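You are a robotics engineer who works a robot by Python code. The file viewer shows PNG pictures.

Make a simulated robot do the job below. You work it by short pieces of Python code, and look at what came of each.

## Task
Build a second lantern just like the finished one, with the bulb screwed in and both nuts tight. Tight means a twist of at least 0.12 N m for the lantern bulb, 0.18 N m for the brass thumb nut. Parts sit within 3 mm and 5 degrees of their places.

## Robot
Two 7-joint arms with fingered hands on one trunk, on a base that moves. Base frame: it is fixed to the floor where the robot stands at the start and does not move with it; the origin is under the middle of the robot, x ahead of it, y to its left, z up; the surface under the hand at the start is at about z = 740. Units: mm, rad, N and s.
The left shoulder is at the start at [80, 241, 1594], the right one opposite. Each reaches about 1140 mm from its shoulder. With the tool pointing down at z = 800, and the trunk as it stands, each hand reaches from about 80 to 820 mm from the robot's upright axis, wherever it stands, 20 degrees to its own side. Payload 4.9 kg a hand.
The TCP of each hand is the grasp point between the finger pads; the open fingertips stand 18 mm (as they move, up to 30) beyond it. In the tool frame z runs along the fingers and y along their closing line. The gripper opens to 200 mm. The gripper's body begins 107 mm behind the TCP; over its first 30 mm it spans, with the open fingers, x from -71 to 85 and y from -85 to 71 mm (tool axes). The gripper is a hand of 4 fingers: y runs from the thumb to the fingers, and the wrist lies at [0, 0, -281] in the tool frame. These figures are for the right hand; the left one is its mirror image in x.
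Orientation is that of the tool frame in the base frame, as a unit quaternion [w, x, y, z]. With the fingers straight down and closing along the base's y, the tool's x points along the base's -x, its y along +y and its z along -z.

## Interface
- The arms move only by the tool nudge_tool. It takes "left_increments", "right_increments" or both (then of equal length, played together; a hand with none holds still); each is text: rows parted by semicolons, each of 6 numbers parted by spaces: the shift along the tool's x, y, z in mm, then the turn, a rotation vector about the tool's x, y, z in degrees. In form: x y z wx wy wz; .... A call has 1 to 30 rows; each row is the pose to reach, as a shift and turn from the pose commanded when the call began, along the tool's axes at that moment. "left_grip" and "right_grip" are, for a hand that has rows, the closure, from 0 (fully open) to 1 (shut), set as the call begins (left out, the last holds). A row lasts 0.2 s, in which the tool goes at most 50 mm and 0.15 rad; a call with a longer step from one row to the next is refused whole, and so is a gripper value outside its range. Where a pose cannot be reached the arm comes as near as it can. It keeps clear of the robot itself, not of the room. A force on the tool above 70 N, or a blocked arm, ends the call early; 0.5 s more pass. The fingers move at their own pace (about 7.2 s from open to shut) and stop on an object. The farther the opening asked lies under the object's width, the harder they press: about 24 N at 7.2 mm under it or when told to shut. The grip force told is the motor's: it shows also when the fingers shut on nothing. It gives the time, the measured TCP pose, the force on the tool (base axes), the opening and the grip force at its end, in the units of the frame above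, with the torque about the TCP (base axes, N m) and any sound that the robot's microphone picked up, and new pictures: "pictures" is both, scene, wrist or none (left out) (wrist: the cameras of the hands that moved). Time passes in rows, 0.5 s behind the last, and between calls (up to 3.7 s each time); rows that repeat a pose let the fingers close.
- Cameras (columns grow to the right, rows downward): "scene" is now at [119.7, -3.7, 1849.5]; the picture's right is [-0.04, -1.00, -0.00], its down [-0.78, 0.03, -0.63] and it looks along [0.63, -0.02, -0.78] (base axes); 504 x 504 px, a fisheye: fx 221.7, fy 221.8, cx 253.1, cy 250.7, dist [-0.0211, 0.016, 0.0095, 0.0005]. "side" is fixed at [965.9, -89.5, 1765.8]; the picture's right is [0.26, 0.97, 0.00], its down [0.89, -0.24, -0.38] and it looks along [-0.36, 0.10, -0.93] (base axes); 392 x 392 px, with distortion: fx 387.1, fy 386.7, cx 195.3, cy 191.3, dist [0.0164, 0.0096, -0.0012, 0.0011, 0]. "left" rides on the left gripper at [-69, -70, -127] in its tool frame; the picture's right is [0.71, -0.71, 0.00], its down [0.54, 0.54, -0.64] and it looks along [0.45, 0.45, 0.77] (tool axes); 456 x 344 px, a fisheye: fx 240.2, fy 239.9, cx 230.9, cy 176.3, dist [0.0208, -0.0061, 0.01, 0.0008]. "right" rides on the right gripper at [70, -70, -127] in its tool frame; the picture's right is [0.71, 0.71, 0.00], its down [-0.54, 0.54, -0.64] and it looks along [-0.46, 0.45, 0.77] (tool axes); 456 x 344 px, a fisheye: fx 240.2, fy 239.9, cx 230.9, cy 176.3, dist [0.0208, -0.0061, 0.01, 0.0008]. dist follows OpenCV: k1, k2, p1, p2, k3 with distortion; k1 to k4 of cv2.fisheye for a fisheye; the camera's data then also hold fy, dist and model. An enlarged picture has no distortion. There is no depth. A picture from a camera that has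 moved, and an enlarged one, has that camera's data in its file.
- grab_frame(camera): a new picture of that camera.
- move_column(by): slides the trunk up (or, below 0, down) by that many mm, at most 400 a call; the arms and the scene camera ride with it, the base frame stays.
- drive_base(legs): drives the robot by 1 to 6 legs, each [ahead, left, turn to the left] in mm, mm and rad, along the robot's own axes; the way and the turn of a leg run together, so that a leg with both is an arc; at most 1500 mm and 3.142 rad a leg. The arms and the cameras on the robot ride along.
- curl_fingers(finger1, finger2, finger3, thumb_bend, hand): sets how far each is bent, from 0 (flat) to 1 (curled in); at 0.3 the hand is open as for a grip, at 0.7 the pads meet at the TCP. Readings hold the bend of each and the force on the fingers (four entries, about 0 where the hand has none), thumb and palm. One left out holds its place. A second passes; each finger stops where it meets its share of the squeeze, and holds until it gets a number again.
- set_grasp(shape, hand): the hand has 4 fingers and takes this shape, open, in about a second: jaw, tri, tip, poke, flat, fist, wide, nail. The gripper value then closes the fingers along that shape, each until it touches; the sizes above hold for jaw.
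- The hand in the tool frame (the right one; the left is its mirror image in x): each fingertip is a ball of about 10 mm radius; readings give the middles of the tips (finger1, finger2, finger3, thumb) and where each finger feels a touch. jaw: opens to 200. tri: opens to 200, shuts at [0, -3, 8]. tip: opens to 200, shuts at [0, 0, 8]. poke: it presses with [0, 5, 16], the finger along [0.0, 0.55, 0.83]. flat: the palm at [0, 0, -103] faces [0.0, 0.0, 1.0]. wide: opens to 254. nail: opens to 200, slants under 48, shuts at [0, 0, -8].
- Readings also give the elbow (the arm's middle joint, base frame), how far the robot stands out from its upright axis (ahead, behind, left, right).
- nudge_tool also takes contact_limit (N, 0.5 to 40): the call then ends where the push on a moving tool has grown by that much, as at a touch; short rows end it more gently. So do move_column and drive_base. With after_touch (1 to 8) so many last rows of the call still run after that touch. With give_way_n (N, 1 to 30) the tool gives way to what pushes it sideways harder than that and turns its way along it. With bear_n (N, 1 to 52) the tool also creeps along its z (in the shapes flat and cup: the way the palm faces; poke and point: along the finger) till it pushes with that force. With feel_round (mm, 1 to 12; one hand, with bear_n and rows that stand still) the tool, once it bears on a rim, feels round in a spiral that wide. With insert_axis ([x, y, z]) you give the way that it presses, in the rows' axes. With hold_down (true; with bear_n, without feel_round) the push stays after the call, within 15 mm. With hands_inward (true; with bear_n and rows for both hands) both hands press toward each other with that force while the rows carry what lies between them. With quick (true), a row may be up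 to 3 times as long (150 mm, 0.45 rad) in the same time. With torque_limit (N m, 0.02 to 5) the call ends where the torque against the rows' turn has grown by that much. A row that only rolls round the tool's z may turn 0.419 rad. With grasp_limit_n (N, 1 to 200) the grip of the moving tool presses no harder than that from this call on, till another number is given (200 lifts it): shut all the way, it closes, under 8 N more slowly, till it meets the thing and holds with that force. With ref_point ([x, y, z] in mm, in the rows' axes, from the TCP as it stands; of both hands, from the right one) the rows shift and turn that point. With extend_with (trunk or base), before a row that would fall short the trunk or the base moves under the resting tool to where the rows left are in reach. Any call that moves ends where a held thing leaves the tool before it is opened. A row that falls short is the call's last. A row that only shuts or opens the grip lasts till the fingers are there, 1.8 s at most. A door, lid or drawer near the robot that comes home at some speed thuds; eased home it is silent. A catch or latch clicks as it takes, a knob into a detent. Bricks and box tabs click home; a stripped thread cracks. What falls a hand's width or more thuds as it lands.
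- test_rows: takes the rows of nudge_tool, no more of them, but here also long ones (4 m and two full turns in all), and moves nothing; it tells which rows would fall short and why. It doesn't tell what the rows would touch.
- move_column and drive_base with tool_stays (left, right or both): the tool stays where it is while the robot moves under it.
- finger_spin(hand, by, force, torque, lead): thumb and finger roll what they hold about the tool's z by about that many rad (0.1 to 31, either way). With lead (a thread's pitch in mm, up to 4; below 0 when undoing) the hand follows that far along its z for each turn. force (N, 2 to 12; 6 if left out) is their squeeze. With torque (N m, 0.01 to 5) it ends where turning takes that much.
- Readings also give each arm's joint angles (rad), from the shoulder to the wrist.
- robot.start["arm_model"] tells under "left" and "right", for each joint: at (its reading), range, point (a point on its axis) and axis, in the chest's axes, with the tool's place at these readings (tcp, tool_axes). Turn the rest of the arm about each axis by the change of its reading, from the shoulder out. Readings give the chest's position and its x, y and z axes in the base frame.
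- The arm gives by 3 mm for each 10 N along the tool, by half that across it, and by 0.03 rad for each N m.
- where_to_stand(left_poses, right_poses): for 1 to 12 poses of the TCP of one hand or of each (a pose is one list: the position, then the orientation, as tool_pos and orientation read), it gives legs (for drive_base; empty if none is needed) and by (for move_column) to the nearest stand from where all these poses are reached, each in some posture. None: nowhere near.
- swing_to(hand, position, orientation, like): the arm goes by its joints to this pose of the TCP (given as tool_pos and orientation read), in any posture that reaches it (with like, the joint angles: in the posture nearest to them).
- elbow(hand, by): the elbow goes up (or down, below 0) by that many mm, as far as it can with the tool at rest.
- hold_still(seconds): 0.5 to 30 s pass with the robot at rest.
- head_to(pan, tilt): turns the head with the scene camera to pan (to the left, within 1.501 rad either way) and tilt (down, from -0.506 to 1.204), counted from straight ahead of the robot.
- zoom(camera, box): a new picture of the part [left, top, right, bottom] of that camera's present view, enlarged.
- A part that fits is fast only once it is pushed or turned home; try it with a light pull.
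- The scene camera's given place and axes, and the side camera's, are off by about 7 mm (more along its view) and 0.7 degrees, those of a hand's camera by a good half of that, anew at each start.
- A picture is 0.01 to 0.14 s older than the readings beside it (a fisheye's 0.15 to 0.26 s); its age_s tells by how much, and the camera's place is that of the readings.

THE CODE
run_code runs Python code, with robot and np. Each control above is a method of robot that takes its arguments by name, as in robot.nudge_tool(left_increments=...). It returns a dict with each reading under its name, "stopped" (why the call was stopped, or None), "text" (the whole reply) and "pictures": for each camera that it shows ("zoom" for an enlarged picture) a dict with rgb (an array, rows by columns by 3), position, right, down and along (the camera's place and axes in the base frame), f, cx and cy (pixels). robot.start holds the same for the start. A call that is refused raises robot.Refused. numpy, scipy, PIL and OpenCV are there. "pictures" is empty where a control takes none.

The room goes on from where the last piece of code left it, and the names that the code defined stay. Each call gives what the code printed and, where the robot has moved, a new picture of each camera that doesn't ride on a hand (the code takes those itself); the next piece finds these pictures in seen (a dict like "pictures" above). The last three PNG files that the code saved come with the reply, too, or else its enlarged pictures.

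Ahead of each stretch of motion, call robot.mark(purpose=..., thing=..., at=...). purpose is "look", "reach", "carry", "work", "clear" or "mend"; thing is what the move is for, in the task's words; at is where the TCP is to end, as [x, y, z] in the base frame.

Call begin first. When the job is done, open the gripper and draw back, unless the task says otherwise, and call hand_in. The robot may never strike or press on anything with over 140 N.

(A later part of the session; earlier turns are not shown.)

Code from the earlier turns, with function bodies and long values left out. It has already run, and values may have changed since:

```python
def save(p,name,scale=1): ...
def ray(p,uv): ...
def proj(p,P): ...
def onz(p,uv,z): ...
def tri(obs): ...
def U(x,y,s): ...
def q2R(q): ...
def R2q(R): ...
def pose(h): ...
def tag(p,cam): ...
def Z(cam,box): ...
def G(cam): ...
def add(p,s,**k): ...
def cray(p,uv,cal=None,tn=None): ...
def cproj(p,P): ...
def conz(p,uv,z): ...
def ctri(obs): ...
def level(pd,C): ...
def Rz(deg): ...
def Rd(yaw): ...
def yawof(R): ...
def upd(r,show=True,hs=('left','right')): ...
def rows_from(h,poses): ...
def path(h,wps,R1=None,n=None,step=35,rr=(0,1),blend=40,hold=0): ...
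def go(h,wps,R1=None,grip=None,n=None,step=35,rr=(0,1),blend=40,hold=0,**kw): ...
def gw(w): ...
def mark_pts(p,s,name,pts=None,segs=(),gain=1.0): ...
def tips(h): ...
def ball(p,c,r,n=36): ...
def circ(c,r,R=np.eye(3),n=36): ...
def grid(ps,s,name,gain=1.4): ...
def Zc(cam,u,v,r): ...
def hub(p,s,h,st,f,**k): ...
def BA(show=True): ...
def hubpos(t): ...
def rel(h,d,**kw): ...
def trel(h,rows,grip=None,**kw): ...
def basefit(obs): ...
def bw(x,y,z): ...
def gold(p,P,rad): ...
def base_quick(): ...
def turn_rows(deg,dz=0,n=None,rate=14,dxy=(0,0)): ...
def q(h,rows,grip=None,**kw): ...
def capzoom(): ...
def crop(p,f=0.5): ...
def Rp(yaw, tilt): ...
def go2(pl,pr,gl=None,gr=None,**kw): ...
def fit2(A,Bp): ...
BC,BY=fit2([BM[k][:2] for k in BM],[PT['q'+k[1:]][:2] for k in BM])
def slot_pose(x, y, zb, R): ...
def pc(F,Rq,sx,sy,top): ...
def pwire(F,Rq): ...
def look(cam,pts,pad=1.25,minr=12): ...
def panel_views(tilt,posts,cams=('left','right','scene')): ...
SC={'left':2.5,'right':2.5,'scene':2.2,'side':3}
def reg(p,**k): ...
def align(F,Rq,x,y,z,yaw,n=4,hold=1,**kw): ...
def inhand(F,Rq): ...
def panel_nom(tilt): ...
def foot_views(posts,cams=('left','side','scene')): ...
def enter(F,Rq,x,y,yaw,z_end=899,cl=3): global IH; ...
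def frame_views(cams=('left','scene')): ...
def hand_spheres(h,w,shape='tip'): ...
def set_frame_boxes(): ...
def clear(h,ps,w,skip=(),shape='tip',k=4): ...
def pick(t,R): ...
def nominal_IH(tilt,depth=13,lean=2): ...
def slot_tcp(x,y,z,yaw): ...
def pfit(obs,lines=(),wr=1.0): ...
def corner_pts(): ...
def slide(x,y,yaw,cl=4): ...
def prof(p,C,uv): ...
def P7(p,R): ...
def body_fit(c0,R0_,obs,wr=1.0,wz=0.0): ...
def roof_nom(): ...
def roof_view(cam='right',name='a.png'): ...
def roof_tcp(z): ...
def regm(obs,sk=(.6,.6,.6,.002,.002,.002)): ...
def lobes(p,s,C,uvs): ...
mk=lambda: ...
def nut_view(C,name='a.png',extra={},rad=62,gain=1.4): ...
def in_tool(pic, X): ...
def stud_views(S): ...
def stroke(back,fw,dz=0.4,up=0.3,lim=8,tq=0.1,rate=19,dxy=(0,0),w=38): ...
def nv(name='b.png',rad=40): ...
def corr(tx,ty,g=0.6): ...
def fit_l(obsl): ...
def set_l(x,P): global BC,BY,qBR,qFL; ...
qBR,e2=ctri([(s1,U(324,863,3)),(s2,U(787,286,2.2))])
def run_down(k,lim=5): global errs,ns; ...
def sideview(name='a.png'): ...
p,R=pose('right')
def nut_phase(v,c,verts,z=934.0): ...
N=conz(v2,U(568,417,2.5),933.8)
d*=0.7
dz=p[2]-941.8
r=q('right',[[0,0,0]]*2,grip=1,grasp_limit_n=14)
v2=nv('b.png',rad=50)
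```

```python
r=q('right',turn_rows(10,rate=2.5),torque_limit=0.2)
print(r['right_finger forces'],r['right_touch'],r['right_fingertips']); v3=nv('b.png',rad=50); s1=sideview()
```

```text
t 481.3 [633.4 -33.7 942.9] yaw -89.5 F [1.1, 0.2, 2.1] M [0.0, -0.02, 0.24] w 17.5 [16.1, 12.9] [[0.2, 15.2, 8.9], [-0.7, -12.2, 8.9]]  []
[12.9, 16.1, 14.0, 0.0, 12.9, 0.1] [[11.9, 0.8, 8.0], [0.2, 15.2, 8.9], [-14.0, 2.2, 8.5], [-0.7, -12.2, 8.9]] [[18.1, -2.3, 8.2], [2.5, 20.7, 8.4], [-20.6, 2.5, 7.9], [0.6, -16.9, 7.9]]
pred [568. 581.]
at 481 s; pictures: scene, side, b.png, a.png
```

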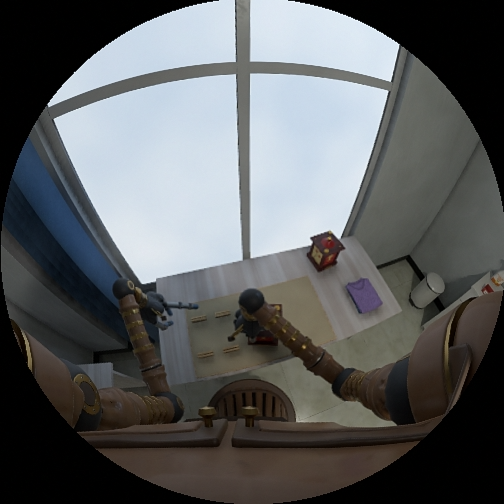

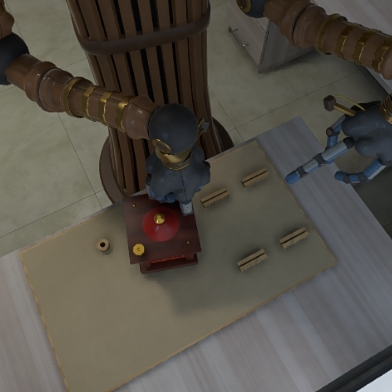

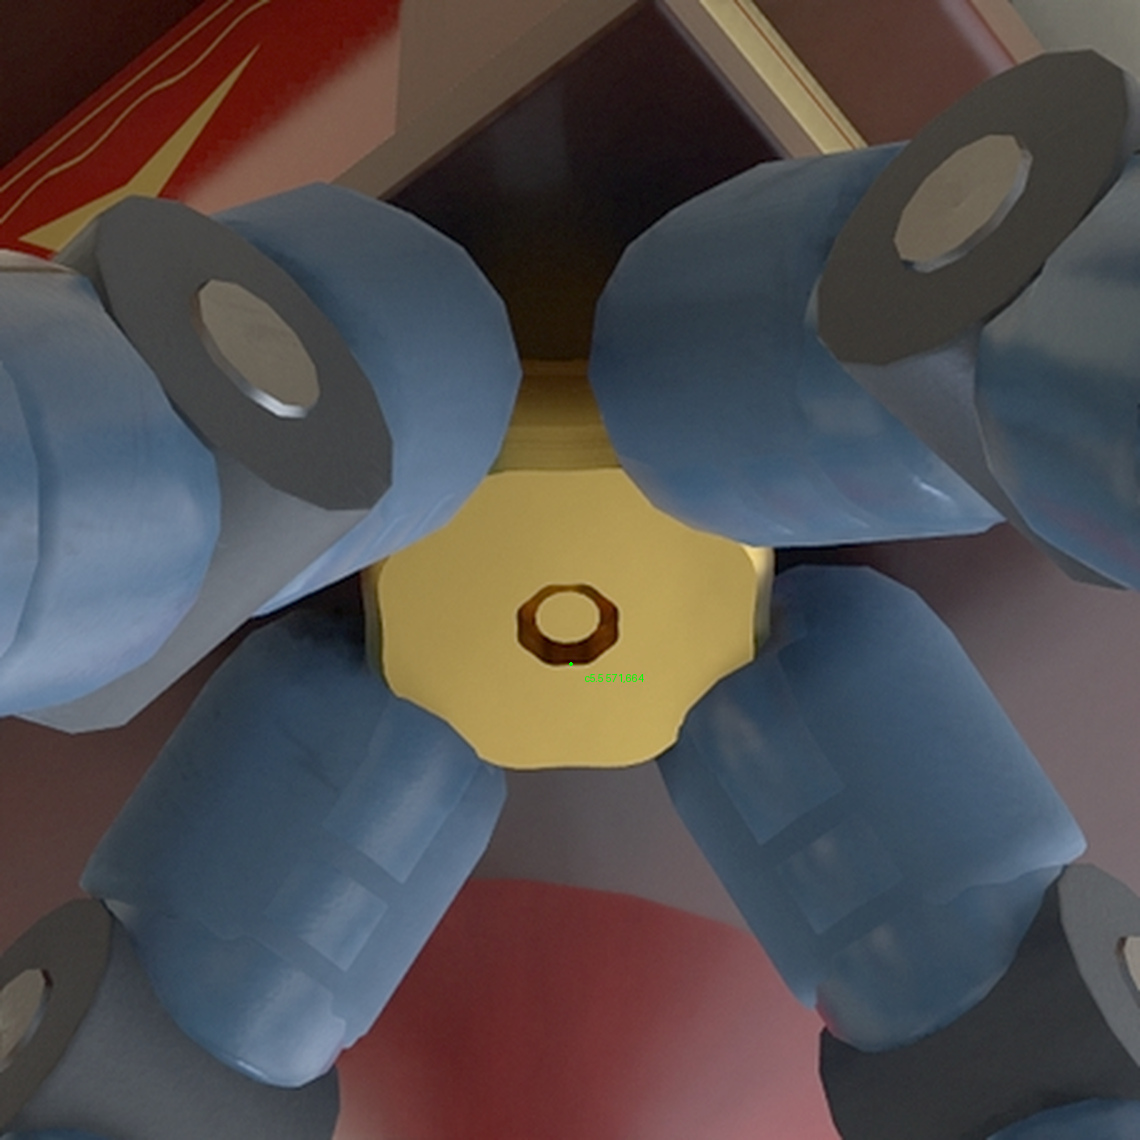

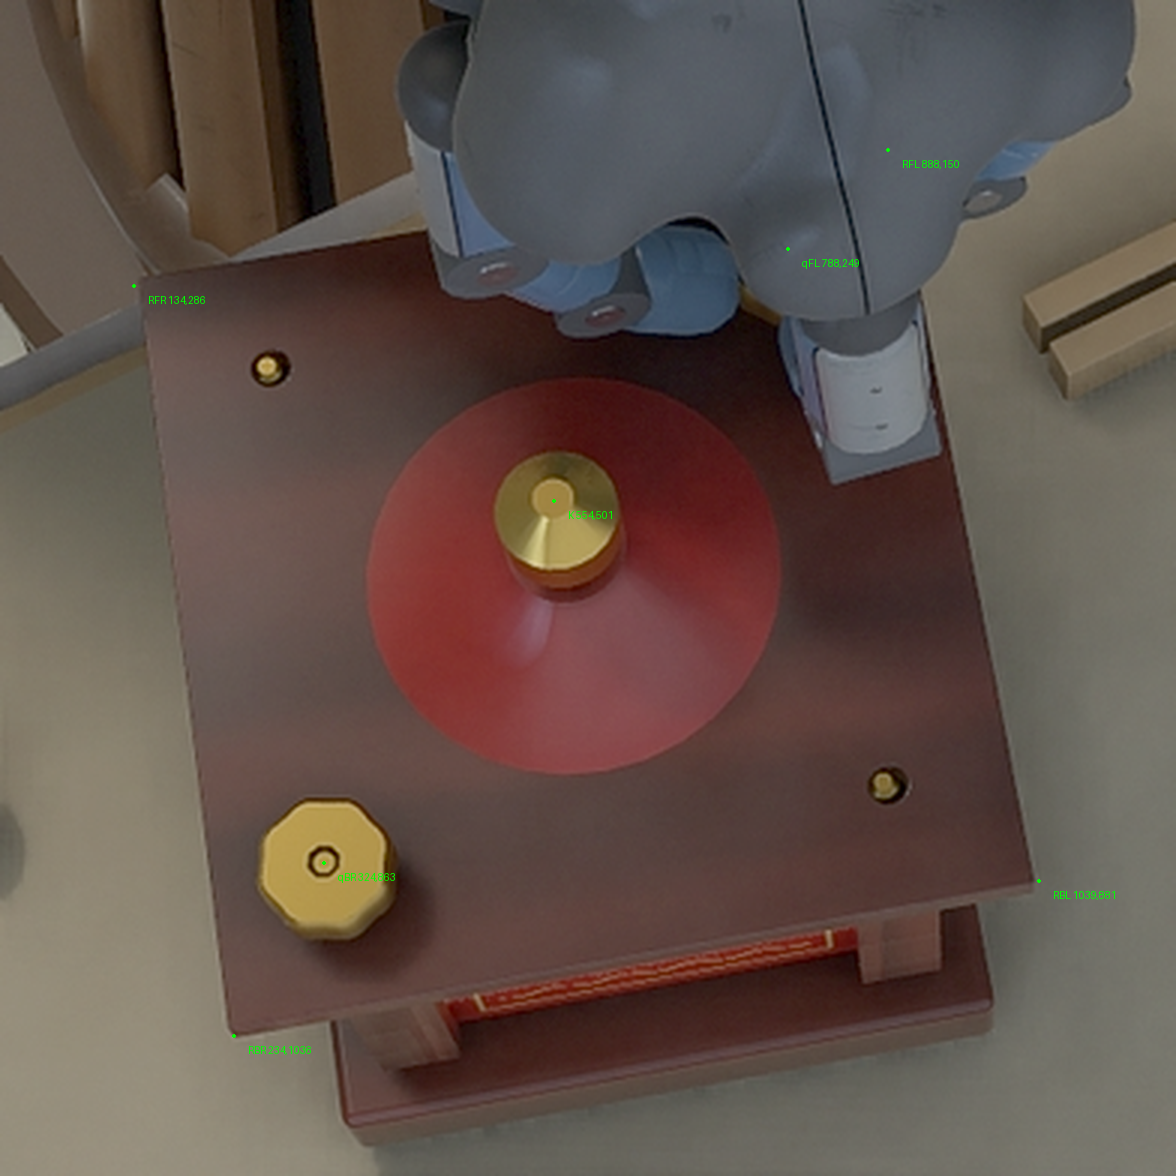

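```python
r=q('right',turn_rows(4,rate=1.4),torque_limit=0.12)
print(r['right_finger forces'],r['right_touch'],r['right_fingertips']); v4=nv('b.png',rad=50); s1=sideview(); print([l for l in r['text'].split('\n') if 'oment' in l or 'sound' in l or 'hear' in l])
```

```text
t 482.2 [633.8 -33.3 943.1] yaw -93.5 F [-0.8, 2.5, 0.0] M [-0.04, -0.04, 0.28] w 17.5 [16.6, 13.1] [[-1.1, 13.9, 7.9], [-1.5, -11.6, 8.2]]  []
[13.3, 16.6, 14.9, 0.0, 13.1, 0.0] [[12.2, 1.1, 8.1], [-1.1, 13.9, 7.9], [-15.1, 0.9, 9.1], [-1.5, -11.6, 8.2]] [[17.6, -1.1, 7.8], [2.6, 20.2, 8.1], [-21.2, 1.0, 9.0], [0.6, -16.9, 7.9]]
pred [570. 580.]
['left_moment: [0.0, -0.03, 0.01]', 'right_moment: [-0.04, -0.04, 0.28]']
at 482 s; pictures: scene, side, b.png, a.png
```

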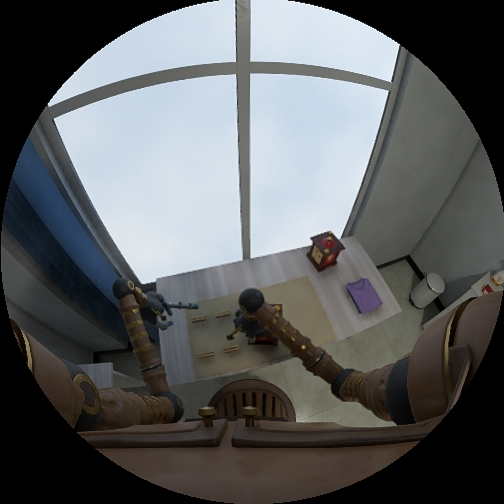

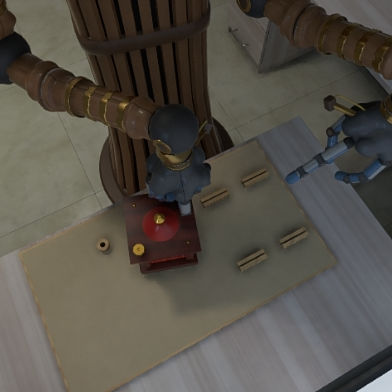

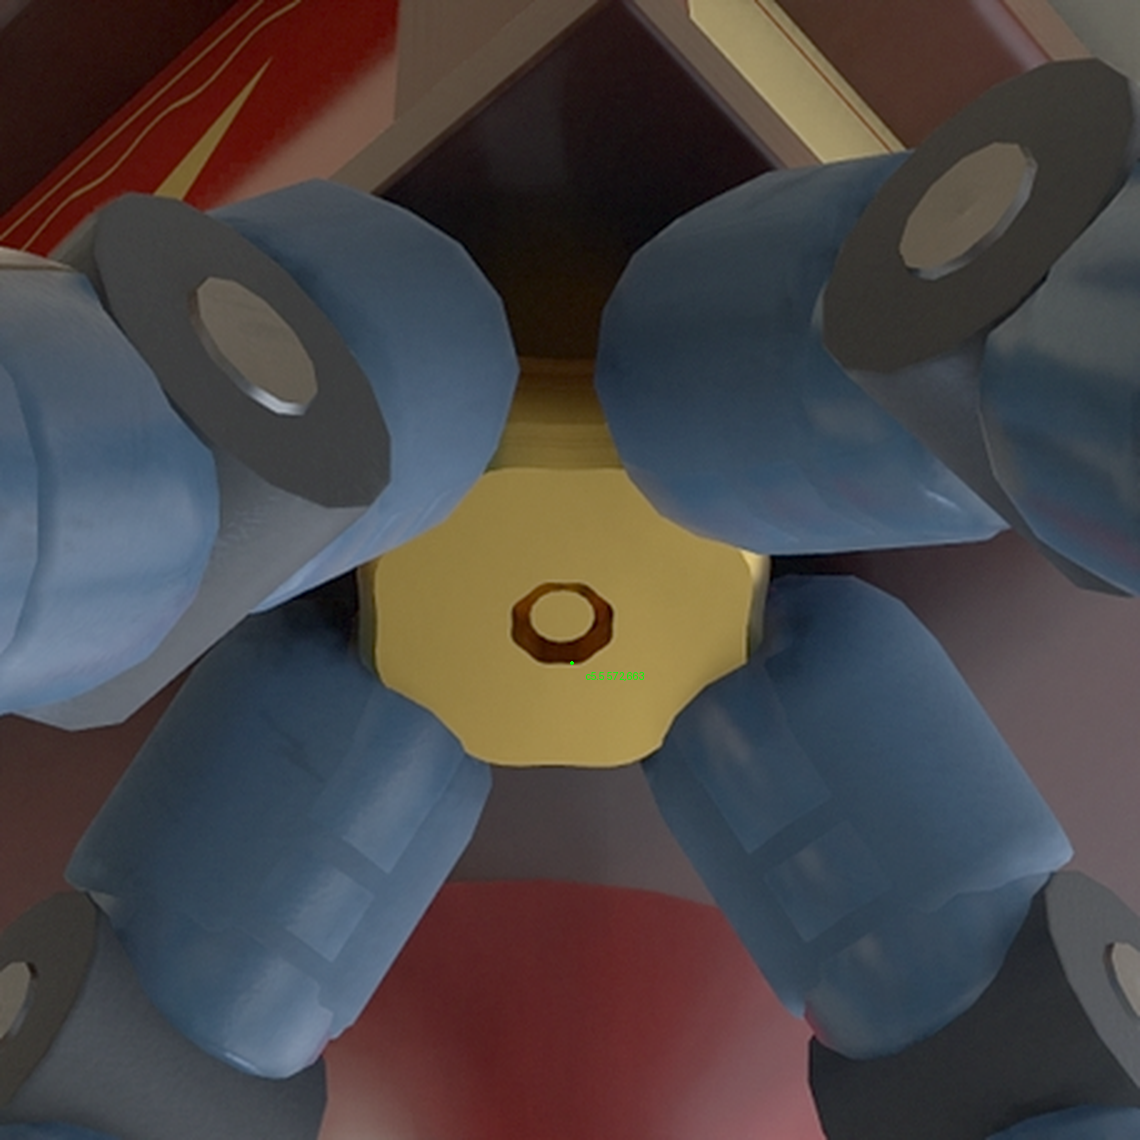

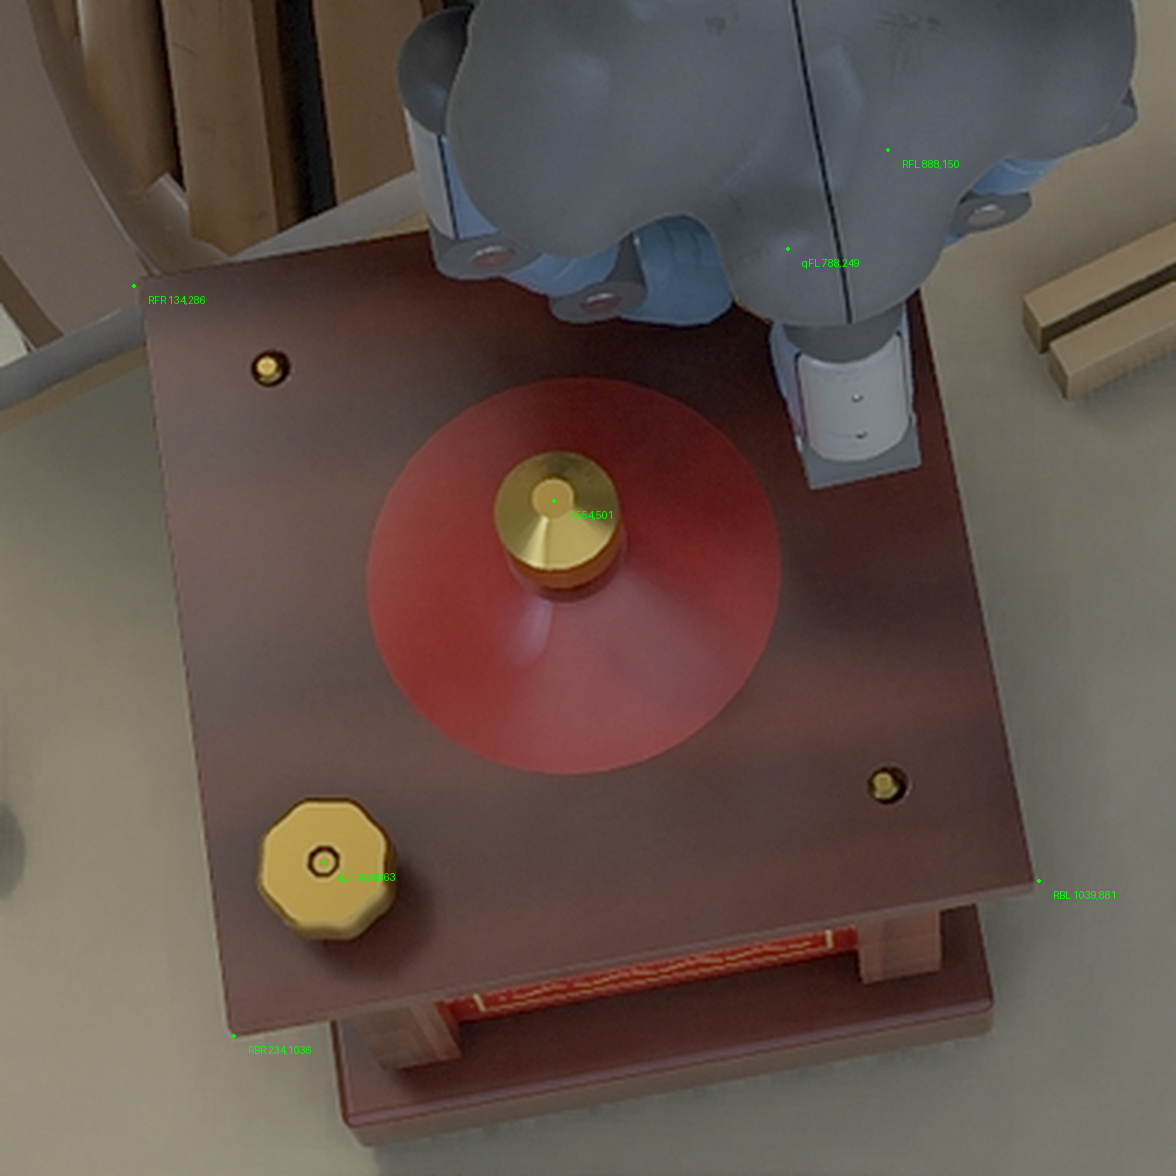

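```python
r=q('right',turn_rows(4,rate=1.4),torque_limit=0.08)
print(r['right_finger forces'],r['right_touch'],r['right_fingertips']); v5=nv('b.png',rad=50); s1=sideview()
print(nut_phase(s1,(324,862),[(299,802),(349,801),(385,835),(384,883),(350,920),(299,921),(262,886),(263,838)],z=933.3))
```

```text
t 483.1 [634. -33. 943.] yaw -97.5 F [-1.3, 2.8, 0.9] M [-0.02, -0.01, 0.27] w 17.5 [17.3, 11.8] [[-1.1, 14.0, 8.0], [-2.5, -12.3, 8.8]]  []
[13.1, 17.3, 14.5, 0.0, 11.8, 0.1] [[11.1, 0.5, 7.9], [-1.1, 14.0, 8.0], [-14.9, 1.9, 8.8], [-2.5, -12.3, 8.8]] [[17.6, -1.1, 7.8], [2.6, 20.2, 8.1], [-21.2, 1.0, 9.0], [0.6, -16.9, 7.9]]
pred [569. 578.]
(array([ 735.54, -154.42,  933.3 ]), np.float64(9.2), array([ 9.3, 10.2,  9.1, 10.1, 10.7,  9.5,  6.3,  7.9]))
at 483 s; pictures: scene, side, b.png, a.png
```

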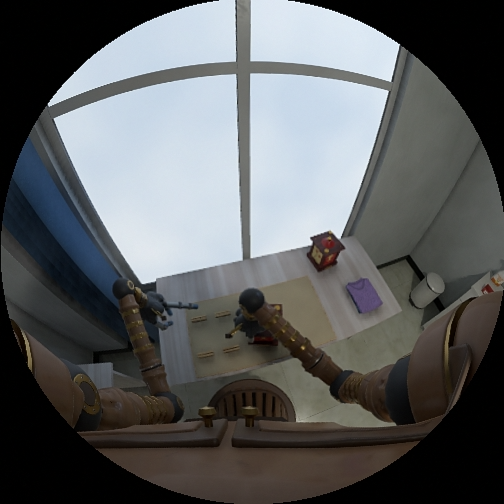

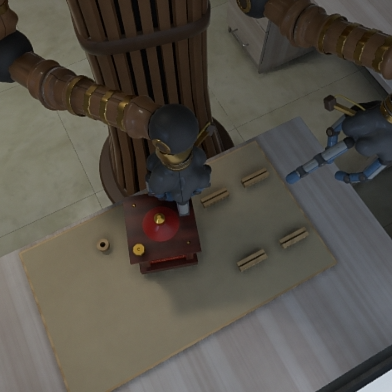

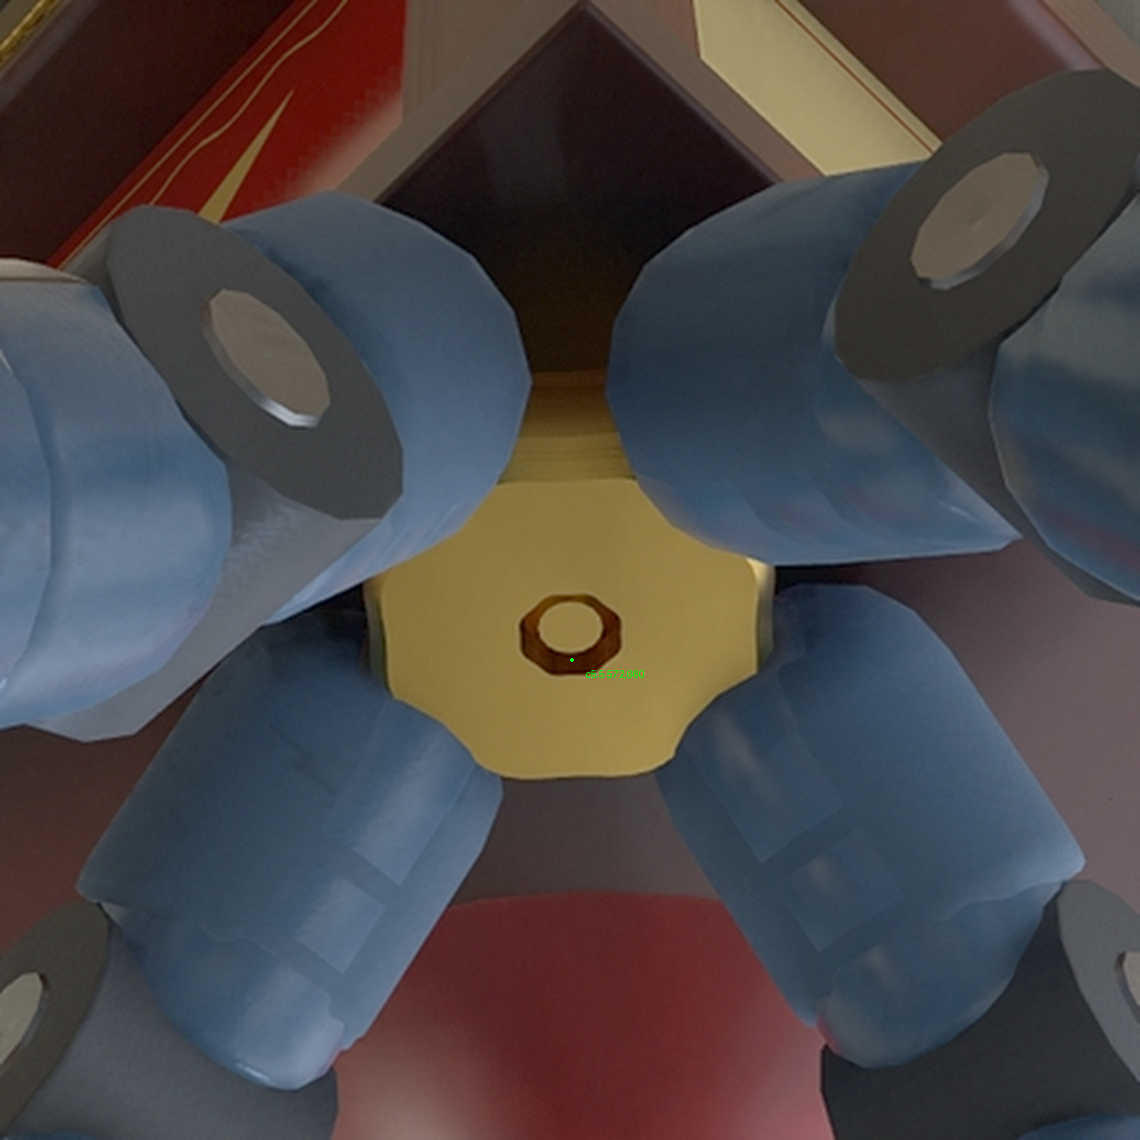

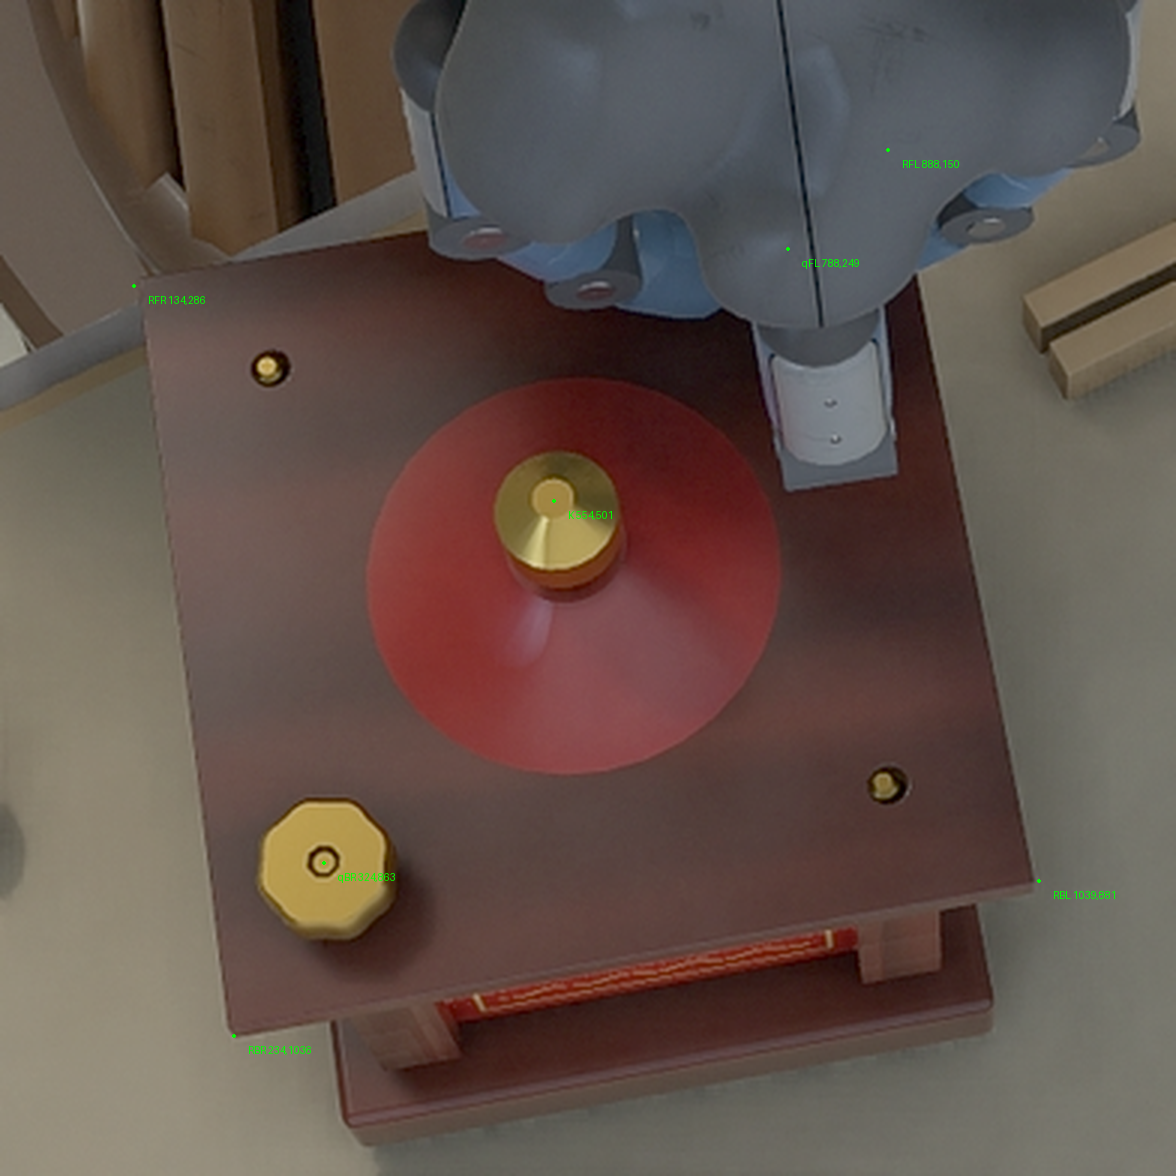

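```python
import cv2
def hole_phase(v,c,z=934.0):
    C=conz(v,U(*c,2.5),z); g=v['rgb'][:,:,1].astype(np.float32)
    th=np.radians(np.arange(0,360,3)); rr=np.arange(2.4,4.6,0.02)
    for it in range(2):
        # local homography
        W=np.array([[-5,-5],[5,-5],[5,5],[-5,5]],np.float32); I=np.array([cproj(v,C+[*w,0]) for w in W],np.float32)
        H=cv2.getPerspectiveTransform(W,I)
        P=np.stack([np.outer(np.cos(th),rr),np.outer(np.sin(th),rr)],-1).astype(np.float32)
        uv=cv2.perspectiveTransform(P.reshape(-1,1,2),H).reshape(P.shape)
        im=cv2.remap(g,uv[...,0],uv[...,1],cv2.INTER_LINEAR); top=np.median(im[:,-15:])
        rad=np.array([rr[np.max(np.where(row<0.75*top)[0])] if (row<0.75*top).any() else np.nan for row in im]); ok=~np.isnan(rad)
        A=np.stack([np.ones_like(th),np.cos(th),np.sin(th),np.cos(2*th),np.sin(2*th),np.cos(8*th),np.sin(8*th)],1)
        k=np.linalg.lstsq(A[ok],rad[ok],rcond=None)[0]; C=C+[k[1],k[2],0]
    return round(np.degrees(np.arctan2(k[6],k[5]))/8%45,1),round(np.hypot(k[5],k[6]),3),round(k[0],2)
def edge_dir(v,a,b,z=918.3):
    d=conz(v,U(*b,2.5),z)-conz(v,U(*a,2.5),z); return round((np.degrees(np.arctan2(d[1],d[0]))+45)%90-45,1)
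for v,c,e in [(v2,(573,646),((410,220),(752,38))),(v3,(568,625),((392,200),(648,0))),(v4,(562,623),((385,195),(608,0))),(v5,(570,634),((385,205),(583,2)))]:
    print(round(yawof(v['poses']['right'][1]),1),hole_phase(v,c),edge_dir(v,*e))
```

```text
-79.9 (np.float64(25.0), np.float64(0.094), np.float64(3.29)) -4.8
-89.5 (np.float64(24.5), np.float64(0.098), np.float64(3.26)) -4.2
-93.5 (np.float64(17.9), np.float64(0.096), np.float64(3.27)) -5.3
-97.5 (np.float64(17.2), np.float64(0.096), np.float64(3.28)) -4.8
at 483 s; pictures: none, as the robot has not moved
```

```python
robot.mark(purpose='clear',thing='brass thumb nut',at=[634,-33,950])
r=q('right',[[0,0,0],[0,0,-2],[0,0,-7]],grip=gw(42))
robot.mark(purpose='reach',thing='brass thumb nut',at=[qBR[0],qBR[1],942.5])
p,R=pose('right'); t=np.array([735.0,-153.8,960])
r=go('right',[[p[0],p[1],1012],[t[0],t[1],1012],t],Rd(-85),n=16,blend=32,hold=1,rr=(0.15,0.85))
p,R=pose('right'); v2=nv('b.png',rad=60)
```

```text
t 484.9 [633.6 -32.2 948.6] yaw -97.9 F [0.4, 0.5, -0.4] M [-0.03, 0.01, 0.0] w 41.5 [0.0, 0.0] [None, None]  []
t 488.5 stopped: None
right [ 737.3 -156.   959.7] yaw -85.22 z [    2.8     0.1 -1000. ] F [0.2, -0.2, -0.4] M [0.0, 0.0, -0.02] w 41.4 gf 0.0 [0.1, 0.0, 0.0, 0.0, 0.0, 0.0]
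  right joints allow a turn about the tool's z of : [2.793, -4.538]
pred [558. 582.]
at 489 s; pictures: scene, side, b.png
```

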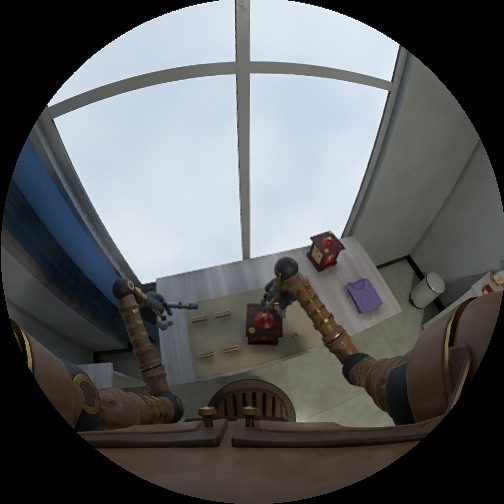

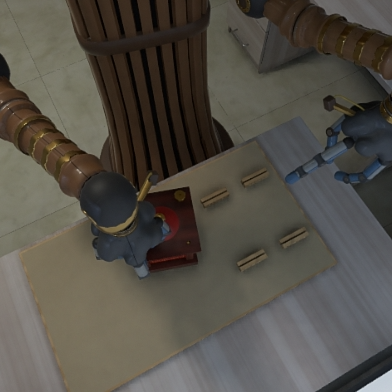

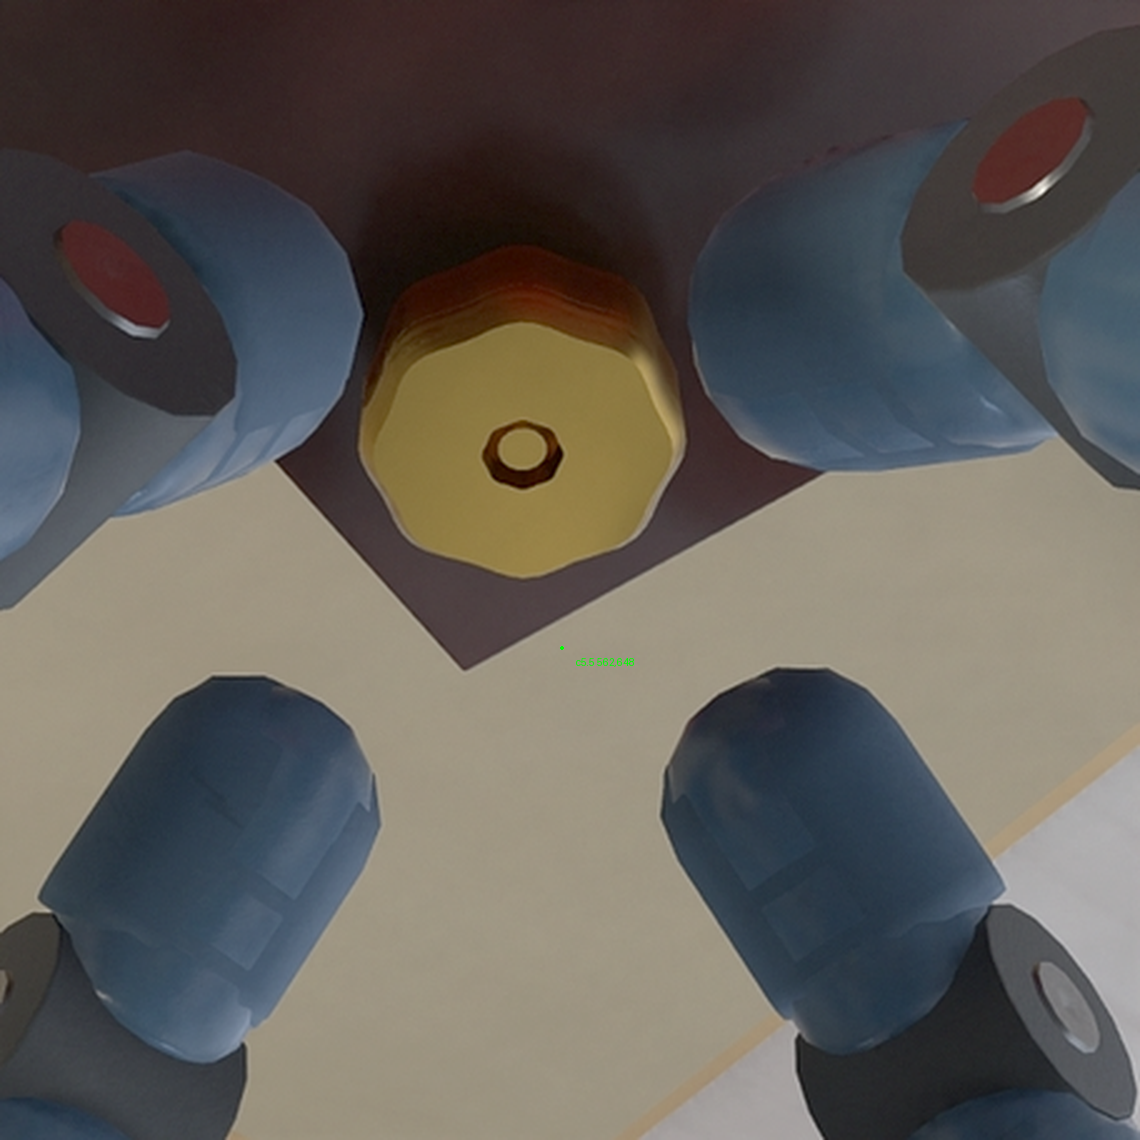

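```python
N=conz(v2,U(523,454,2.5),933.8); d=R.T@np.array([*(N-p)[:2],0]); print(N,d,hole_phase(v2,(523,454)),edge_dir(v2,(464,670),(825,472)))
d=d+[-0.9,0.9,0]; dz=p[2]-942.5
r=q('right',[[d[0],d[1],dz*f,0,0,4*f] for f in (.15,.4,.7,.92,1)],grip=gw(38),contact_limit=3)
v2=nv('a.png',rad=50)
robot.mark(purpose='work',thing='brass thumb nut',at=list(pose('right')[0]))
r=q('right',[[0,0,0]]*2,grip=1,grasp_limit_n=14)
print(r['right_finger forces'],r['right_touch'],r['right_fingertips'])
if np.linalg.norm(r['right_force'])<6:
    r=q('right',turn_rows(10,rate=2.5),torque_limit=0.24)
    print(r['right_finger forces'],r['right_touch'],r['right_fingertips'])
v3=nv('b.png',rad=50); s1=sideview('c.png')
```

```text
[ 732.46 -155.3   933.8 ] [ 1.1  -4.76 -0.01] (np.float64(6.1), np.float64(0.092), np.float64(3.28)) -5.3
t 490.0 [ 731.5 -154.9  942.1] yaw -88.9 F [-0.2, -0.1, -0.2] M [0.01, -0.01, -0.01] w 38.4 [0.0, 0.0] [None, None]  []
pred [567. 587.]
t 491.9 [ 732.9 -156.2  941.3] yaw -88.9 F [0.3, 0.4, 0.4] M [0.03, -0.04, 0.01] w 19.6 [9.4, 7.8] [[-0.8, 14.9, 8.3], [1.0, -9.1, 6.9]]  []
[10.6, 9.4, 9.2, 0.1, 7.8, 0.0] [[12.8, -0.1, 8.1], [-0.8, 14.9, 8.3], [-10.8, 0.2, 7.9], [1.0, -9.1, 6.9]] [[20.0, -1.0, 8.4], [-0.3, 21.6, 8.2], [-18.0, 0.7, 7.8], [-0.5, -17.1, 7.0]]
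t 493.1 [ 732.6 -156.4  941.2] yaw -98.5 F [1.8, 0.1, 0.1] M [0.03, -0.04, 0.22] w 20.0 [14.0, 11.9] [[1.5, 14.5, 8.2], [2.7, -10.3, 7.0]]  []
[14.5, 14.0, 11.4, 0.0, 11.9, 0.0] [[13.7, -0.9, 7.7], [1.5, 14.5, 8.2], [-10.8, 0.7, 6.5], [2.7, -10.3, 7.0]] [[20.5, -2.0, 7.4], [1.2, 22.9, 7.5], [-17.9, 1.8, 6.7], [-0.3, -16.0, 6.8]]
pred [564. 578.]
at 493 s; pictures: scene, side, a.png, b.png, c.png
```

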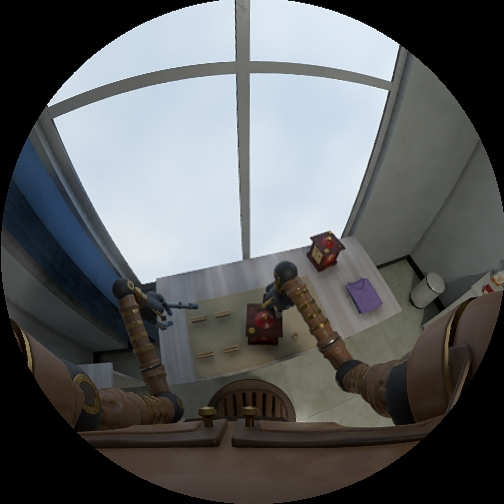

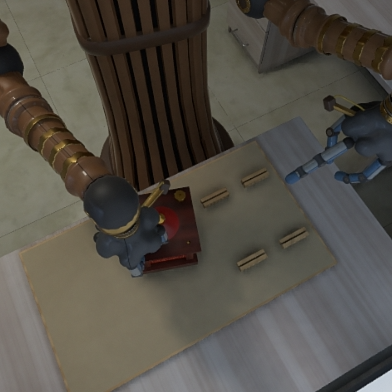

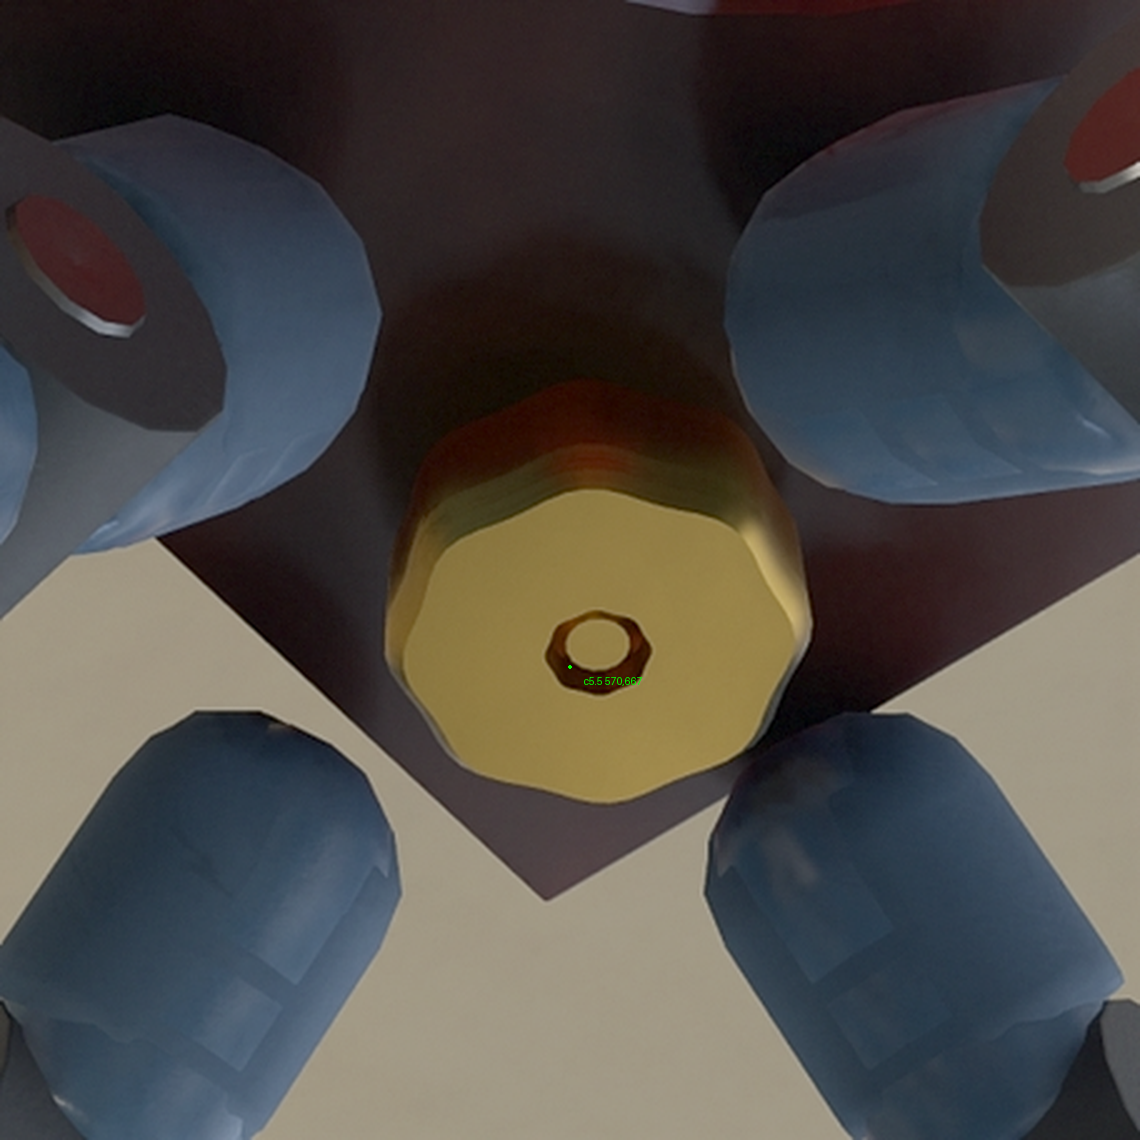

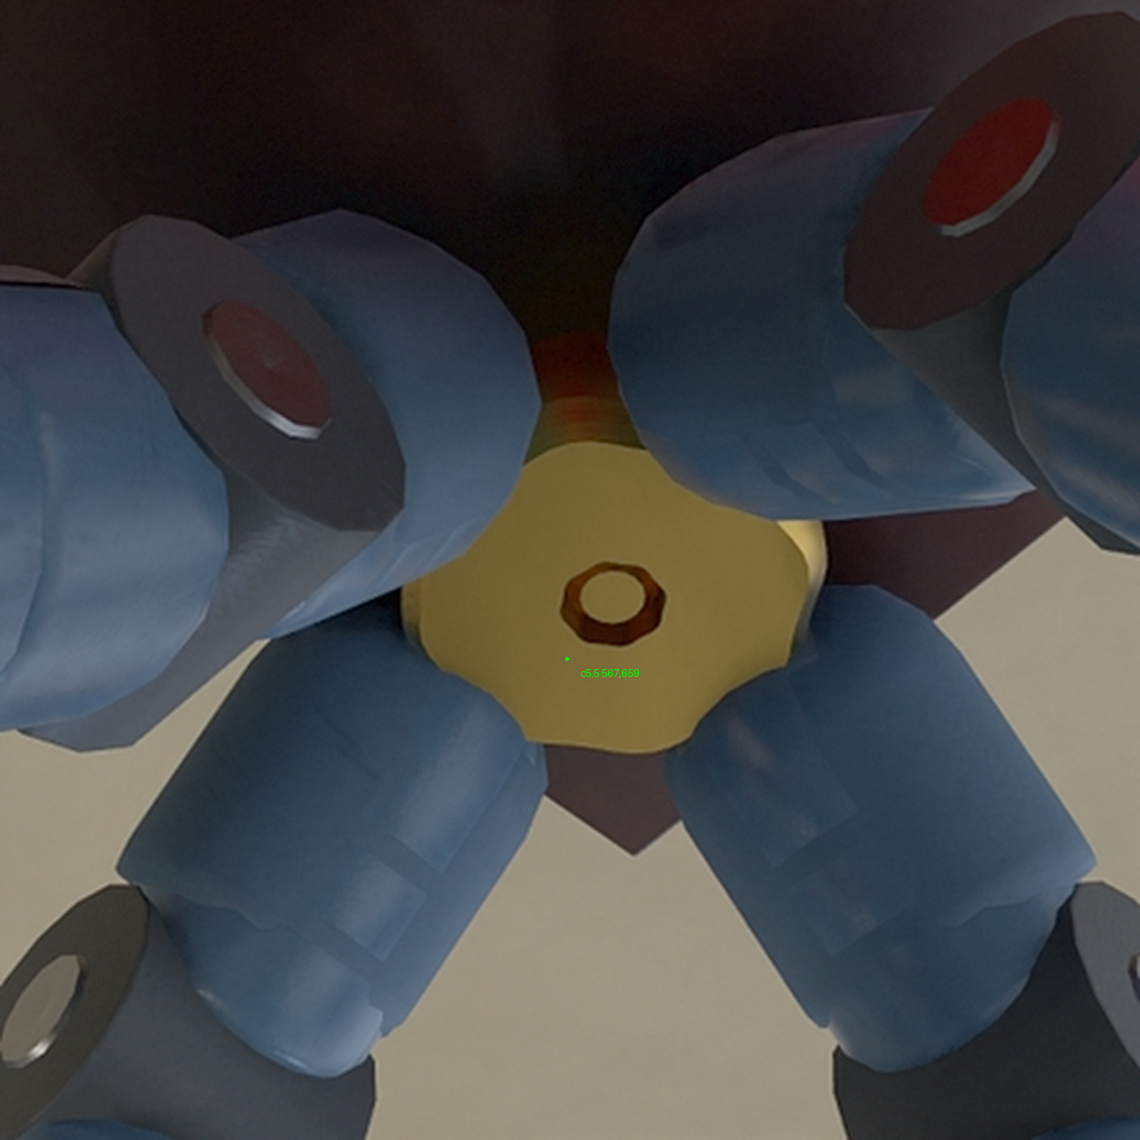

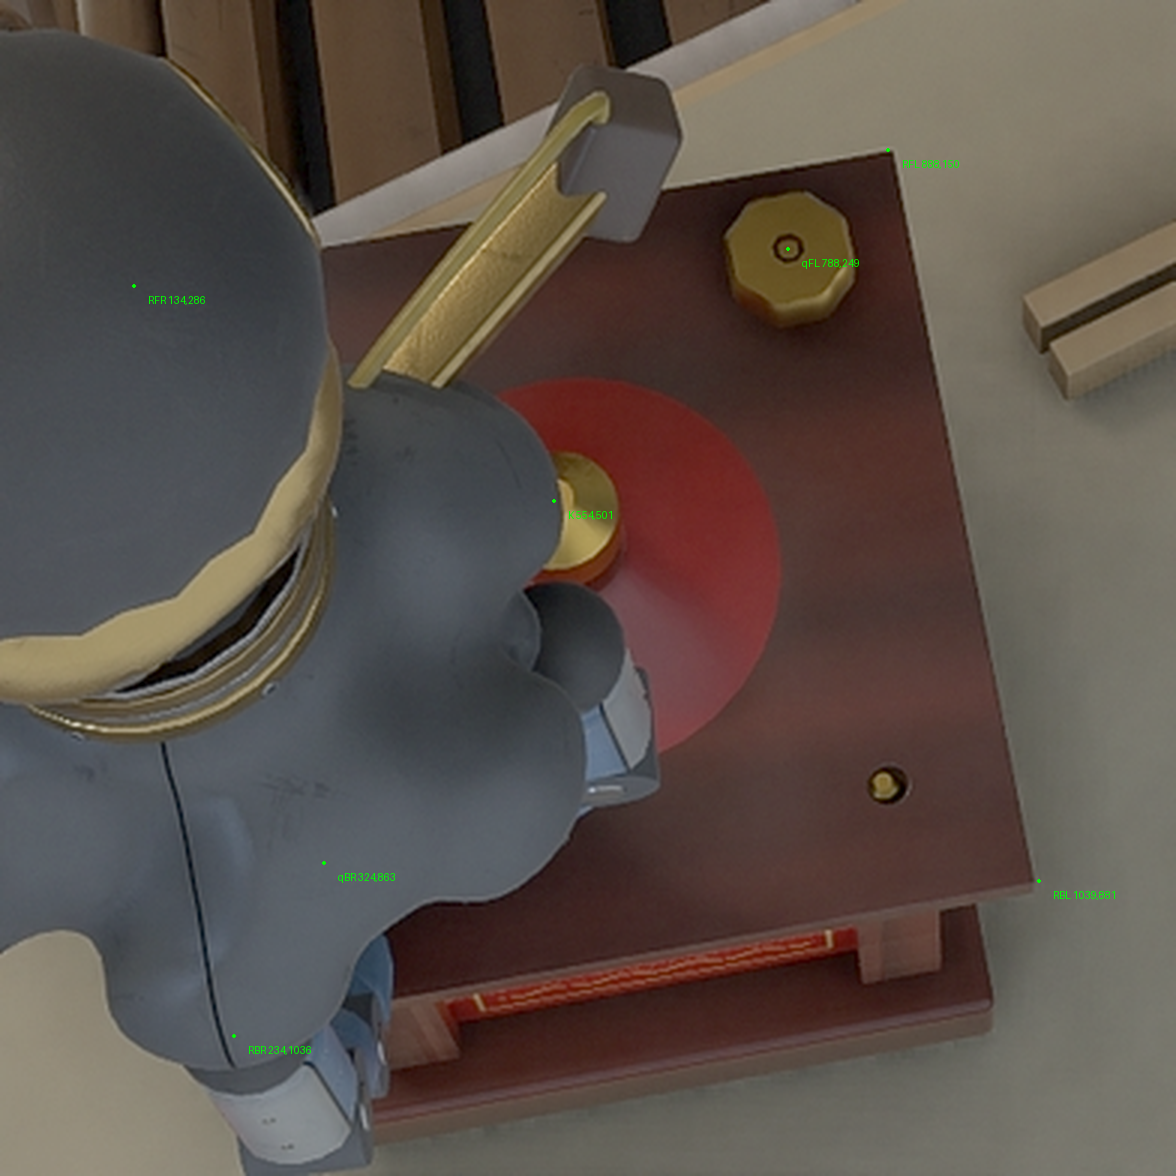

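```python
print(hole_phase(v2,(598,652)),edge_dir(v2,(547,901),(160,538)),hole_phase(v3,(613,603)),edge_dir(v3,(634,855),(1064,518)))
r=q('right',turn_rows(7,rate=1.4),torque_limit=0.1)
print(r['right_finger forces'],r['right_touch'],r['right_fingertips']); v4=nv('b.png',rad=50); s1=sideview()
```

```text
(np.float64(5.9), np.float64(0.096), np.float64(3.32)) -5.5 (np.float64(4.9), np.float64(0.094), np.float64(3.28)) -6.0
t 494.3 [ 732.4 -156.1  941.5] yaw -105.7 F [-3.6, -1.0, -1.1] M [0.04, 0.03, 0.26] w 20.0 [13.0, 13.1] [[1.0, 14.4, 8.0], [1.6, -10.4, 7.1]]  []
[14.2, 13.0, 12.9, 0.0, 13.1, 0.0] [[12.9, 0.3, 8.4], [1.0, 14.4, 8.0], [-10.9, 0.0, 8.7], [1.6, -10.4, 7.1]] [[20.5, -2.0, 7.4], [1.2, 22.3, 7.9], [-17.4, 0.9, 8.4], [1.2, -16.6, 6.6]]
pred [565. 583.]
at 494 s; pictures: scene, side, b.png, a.png
```

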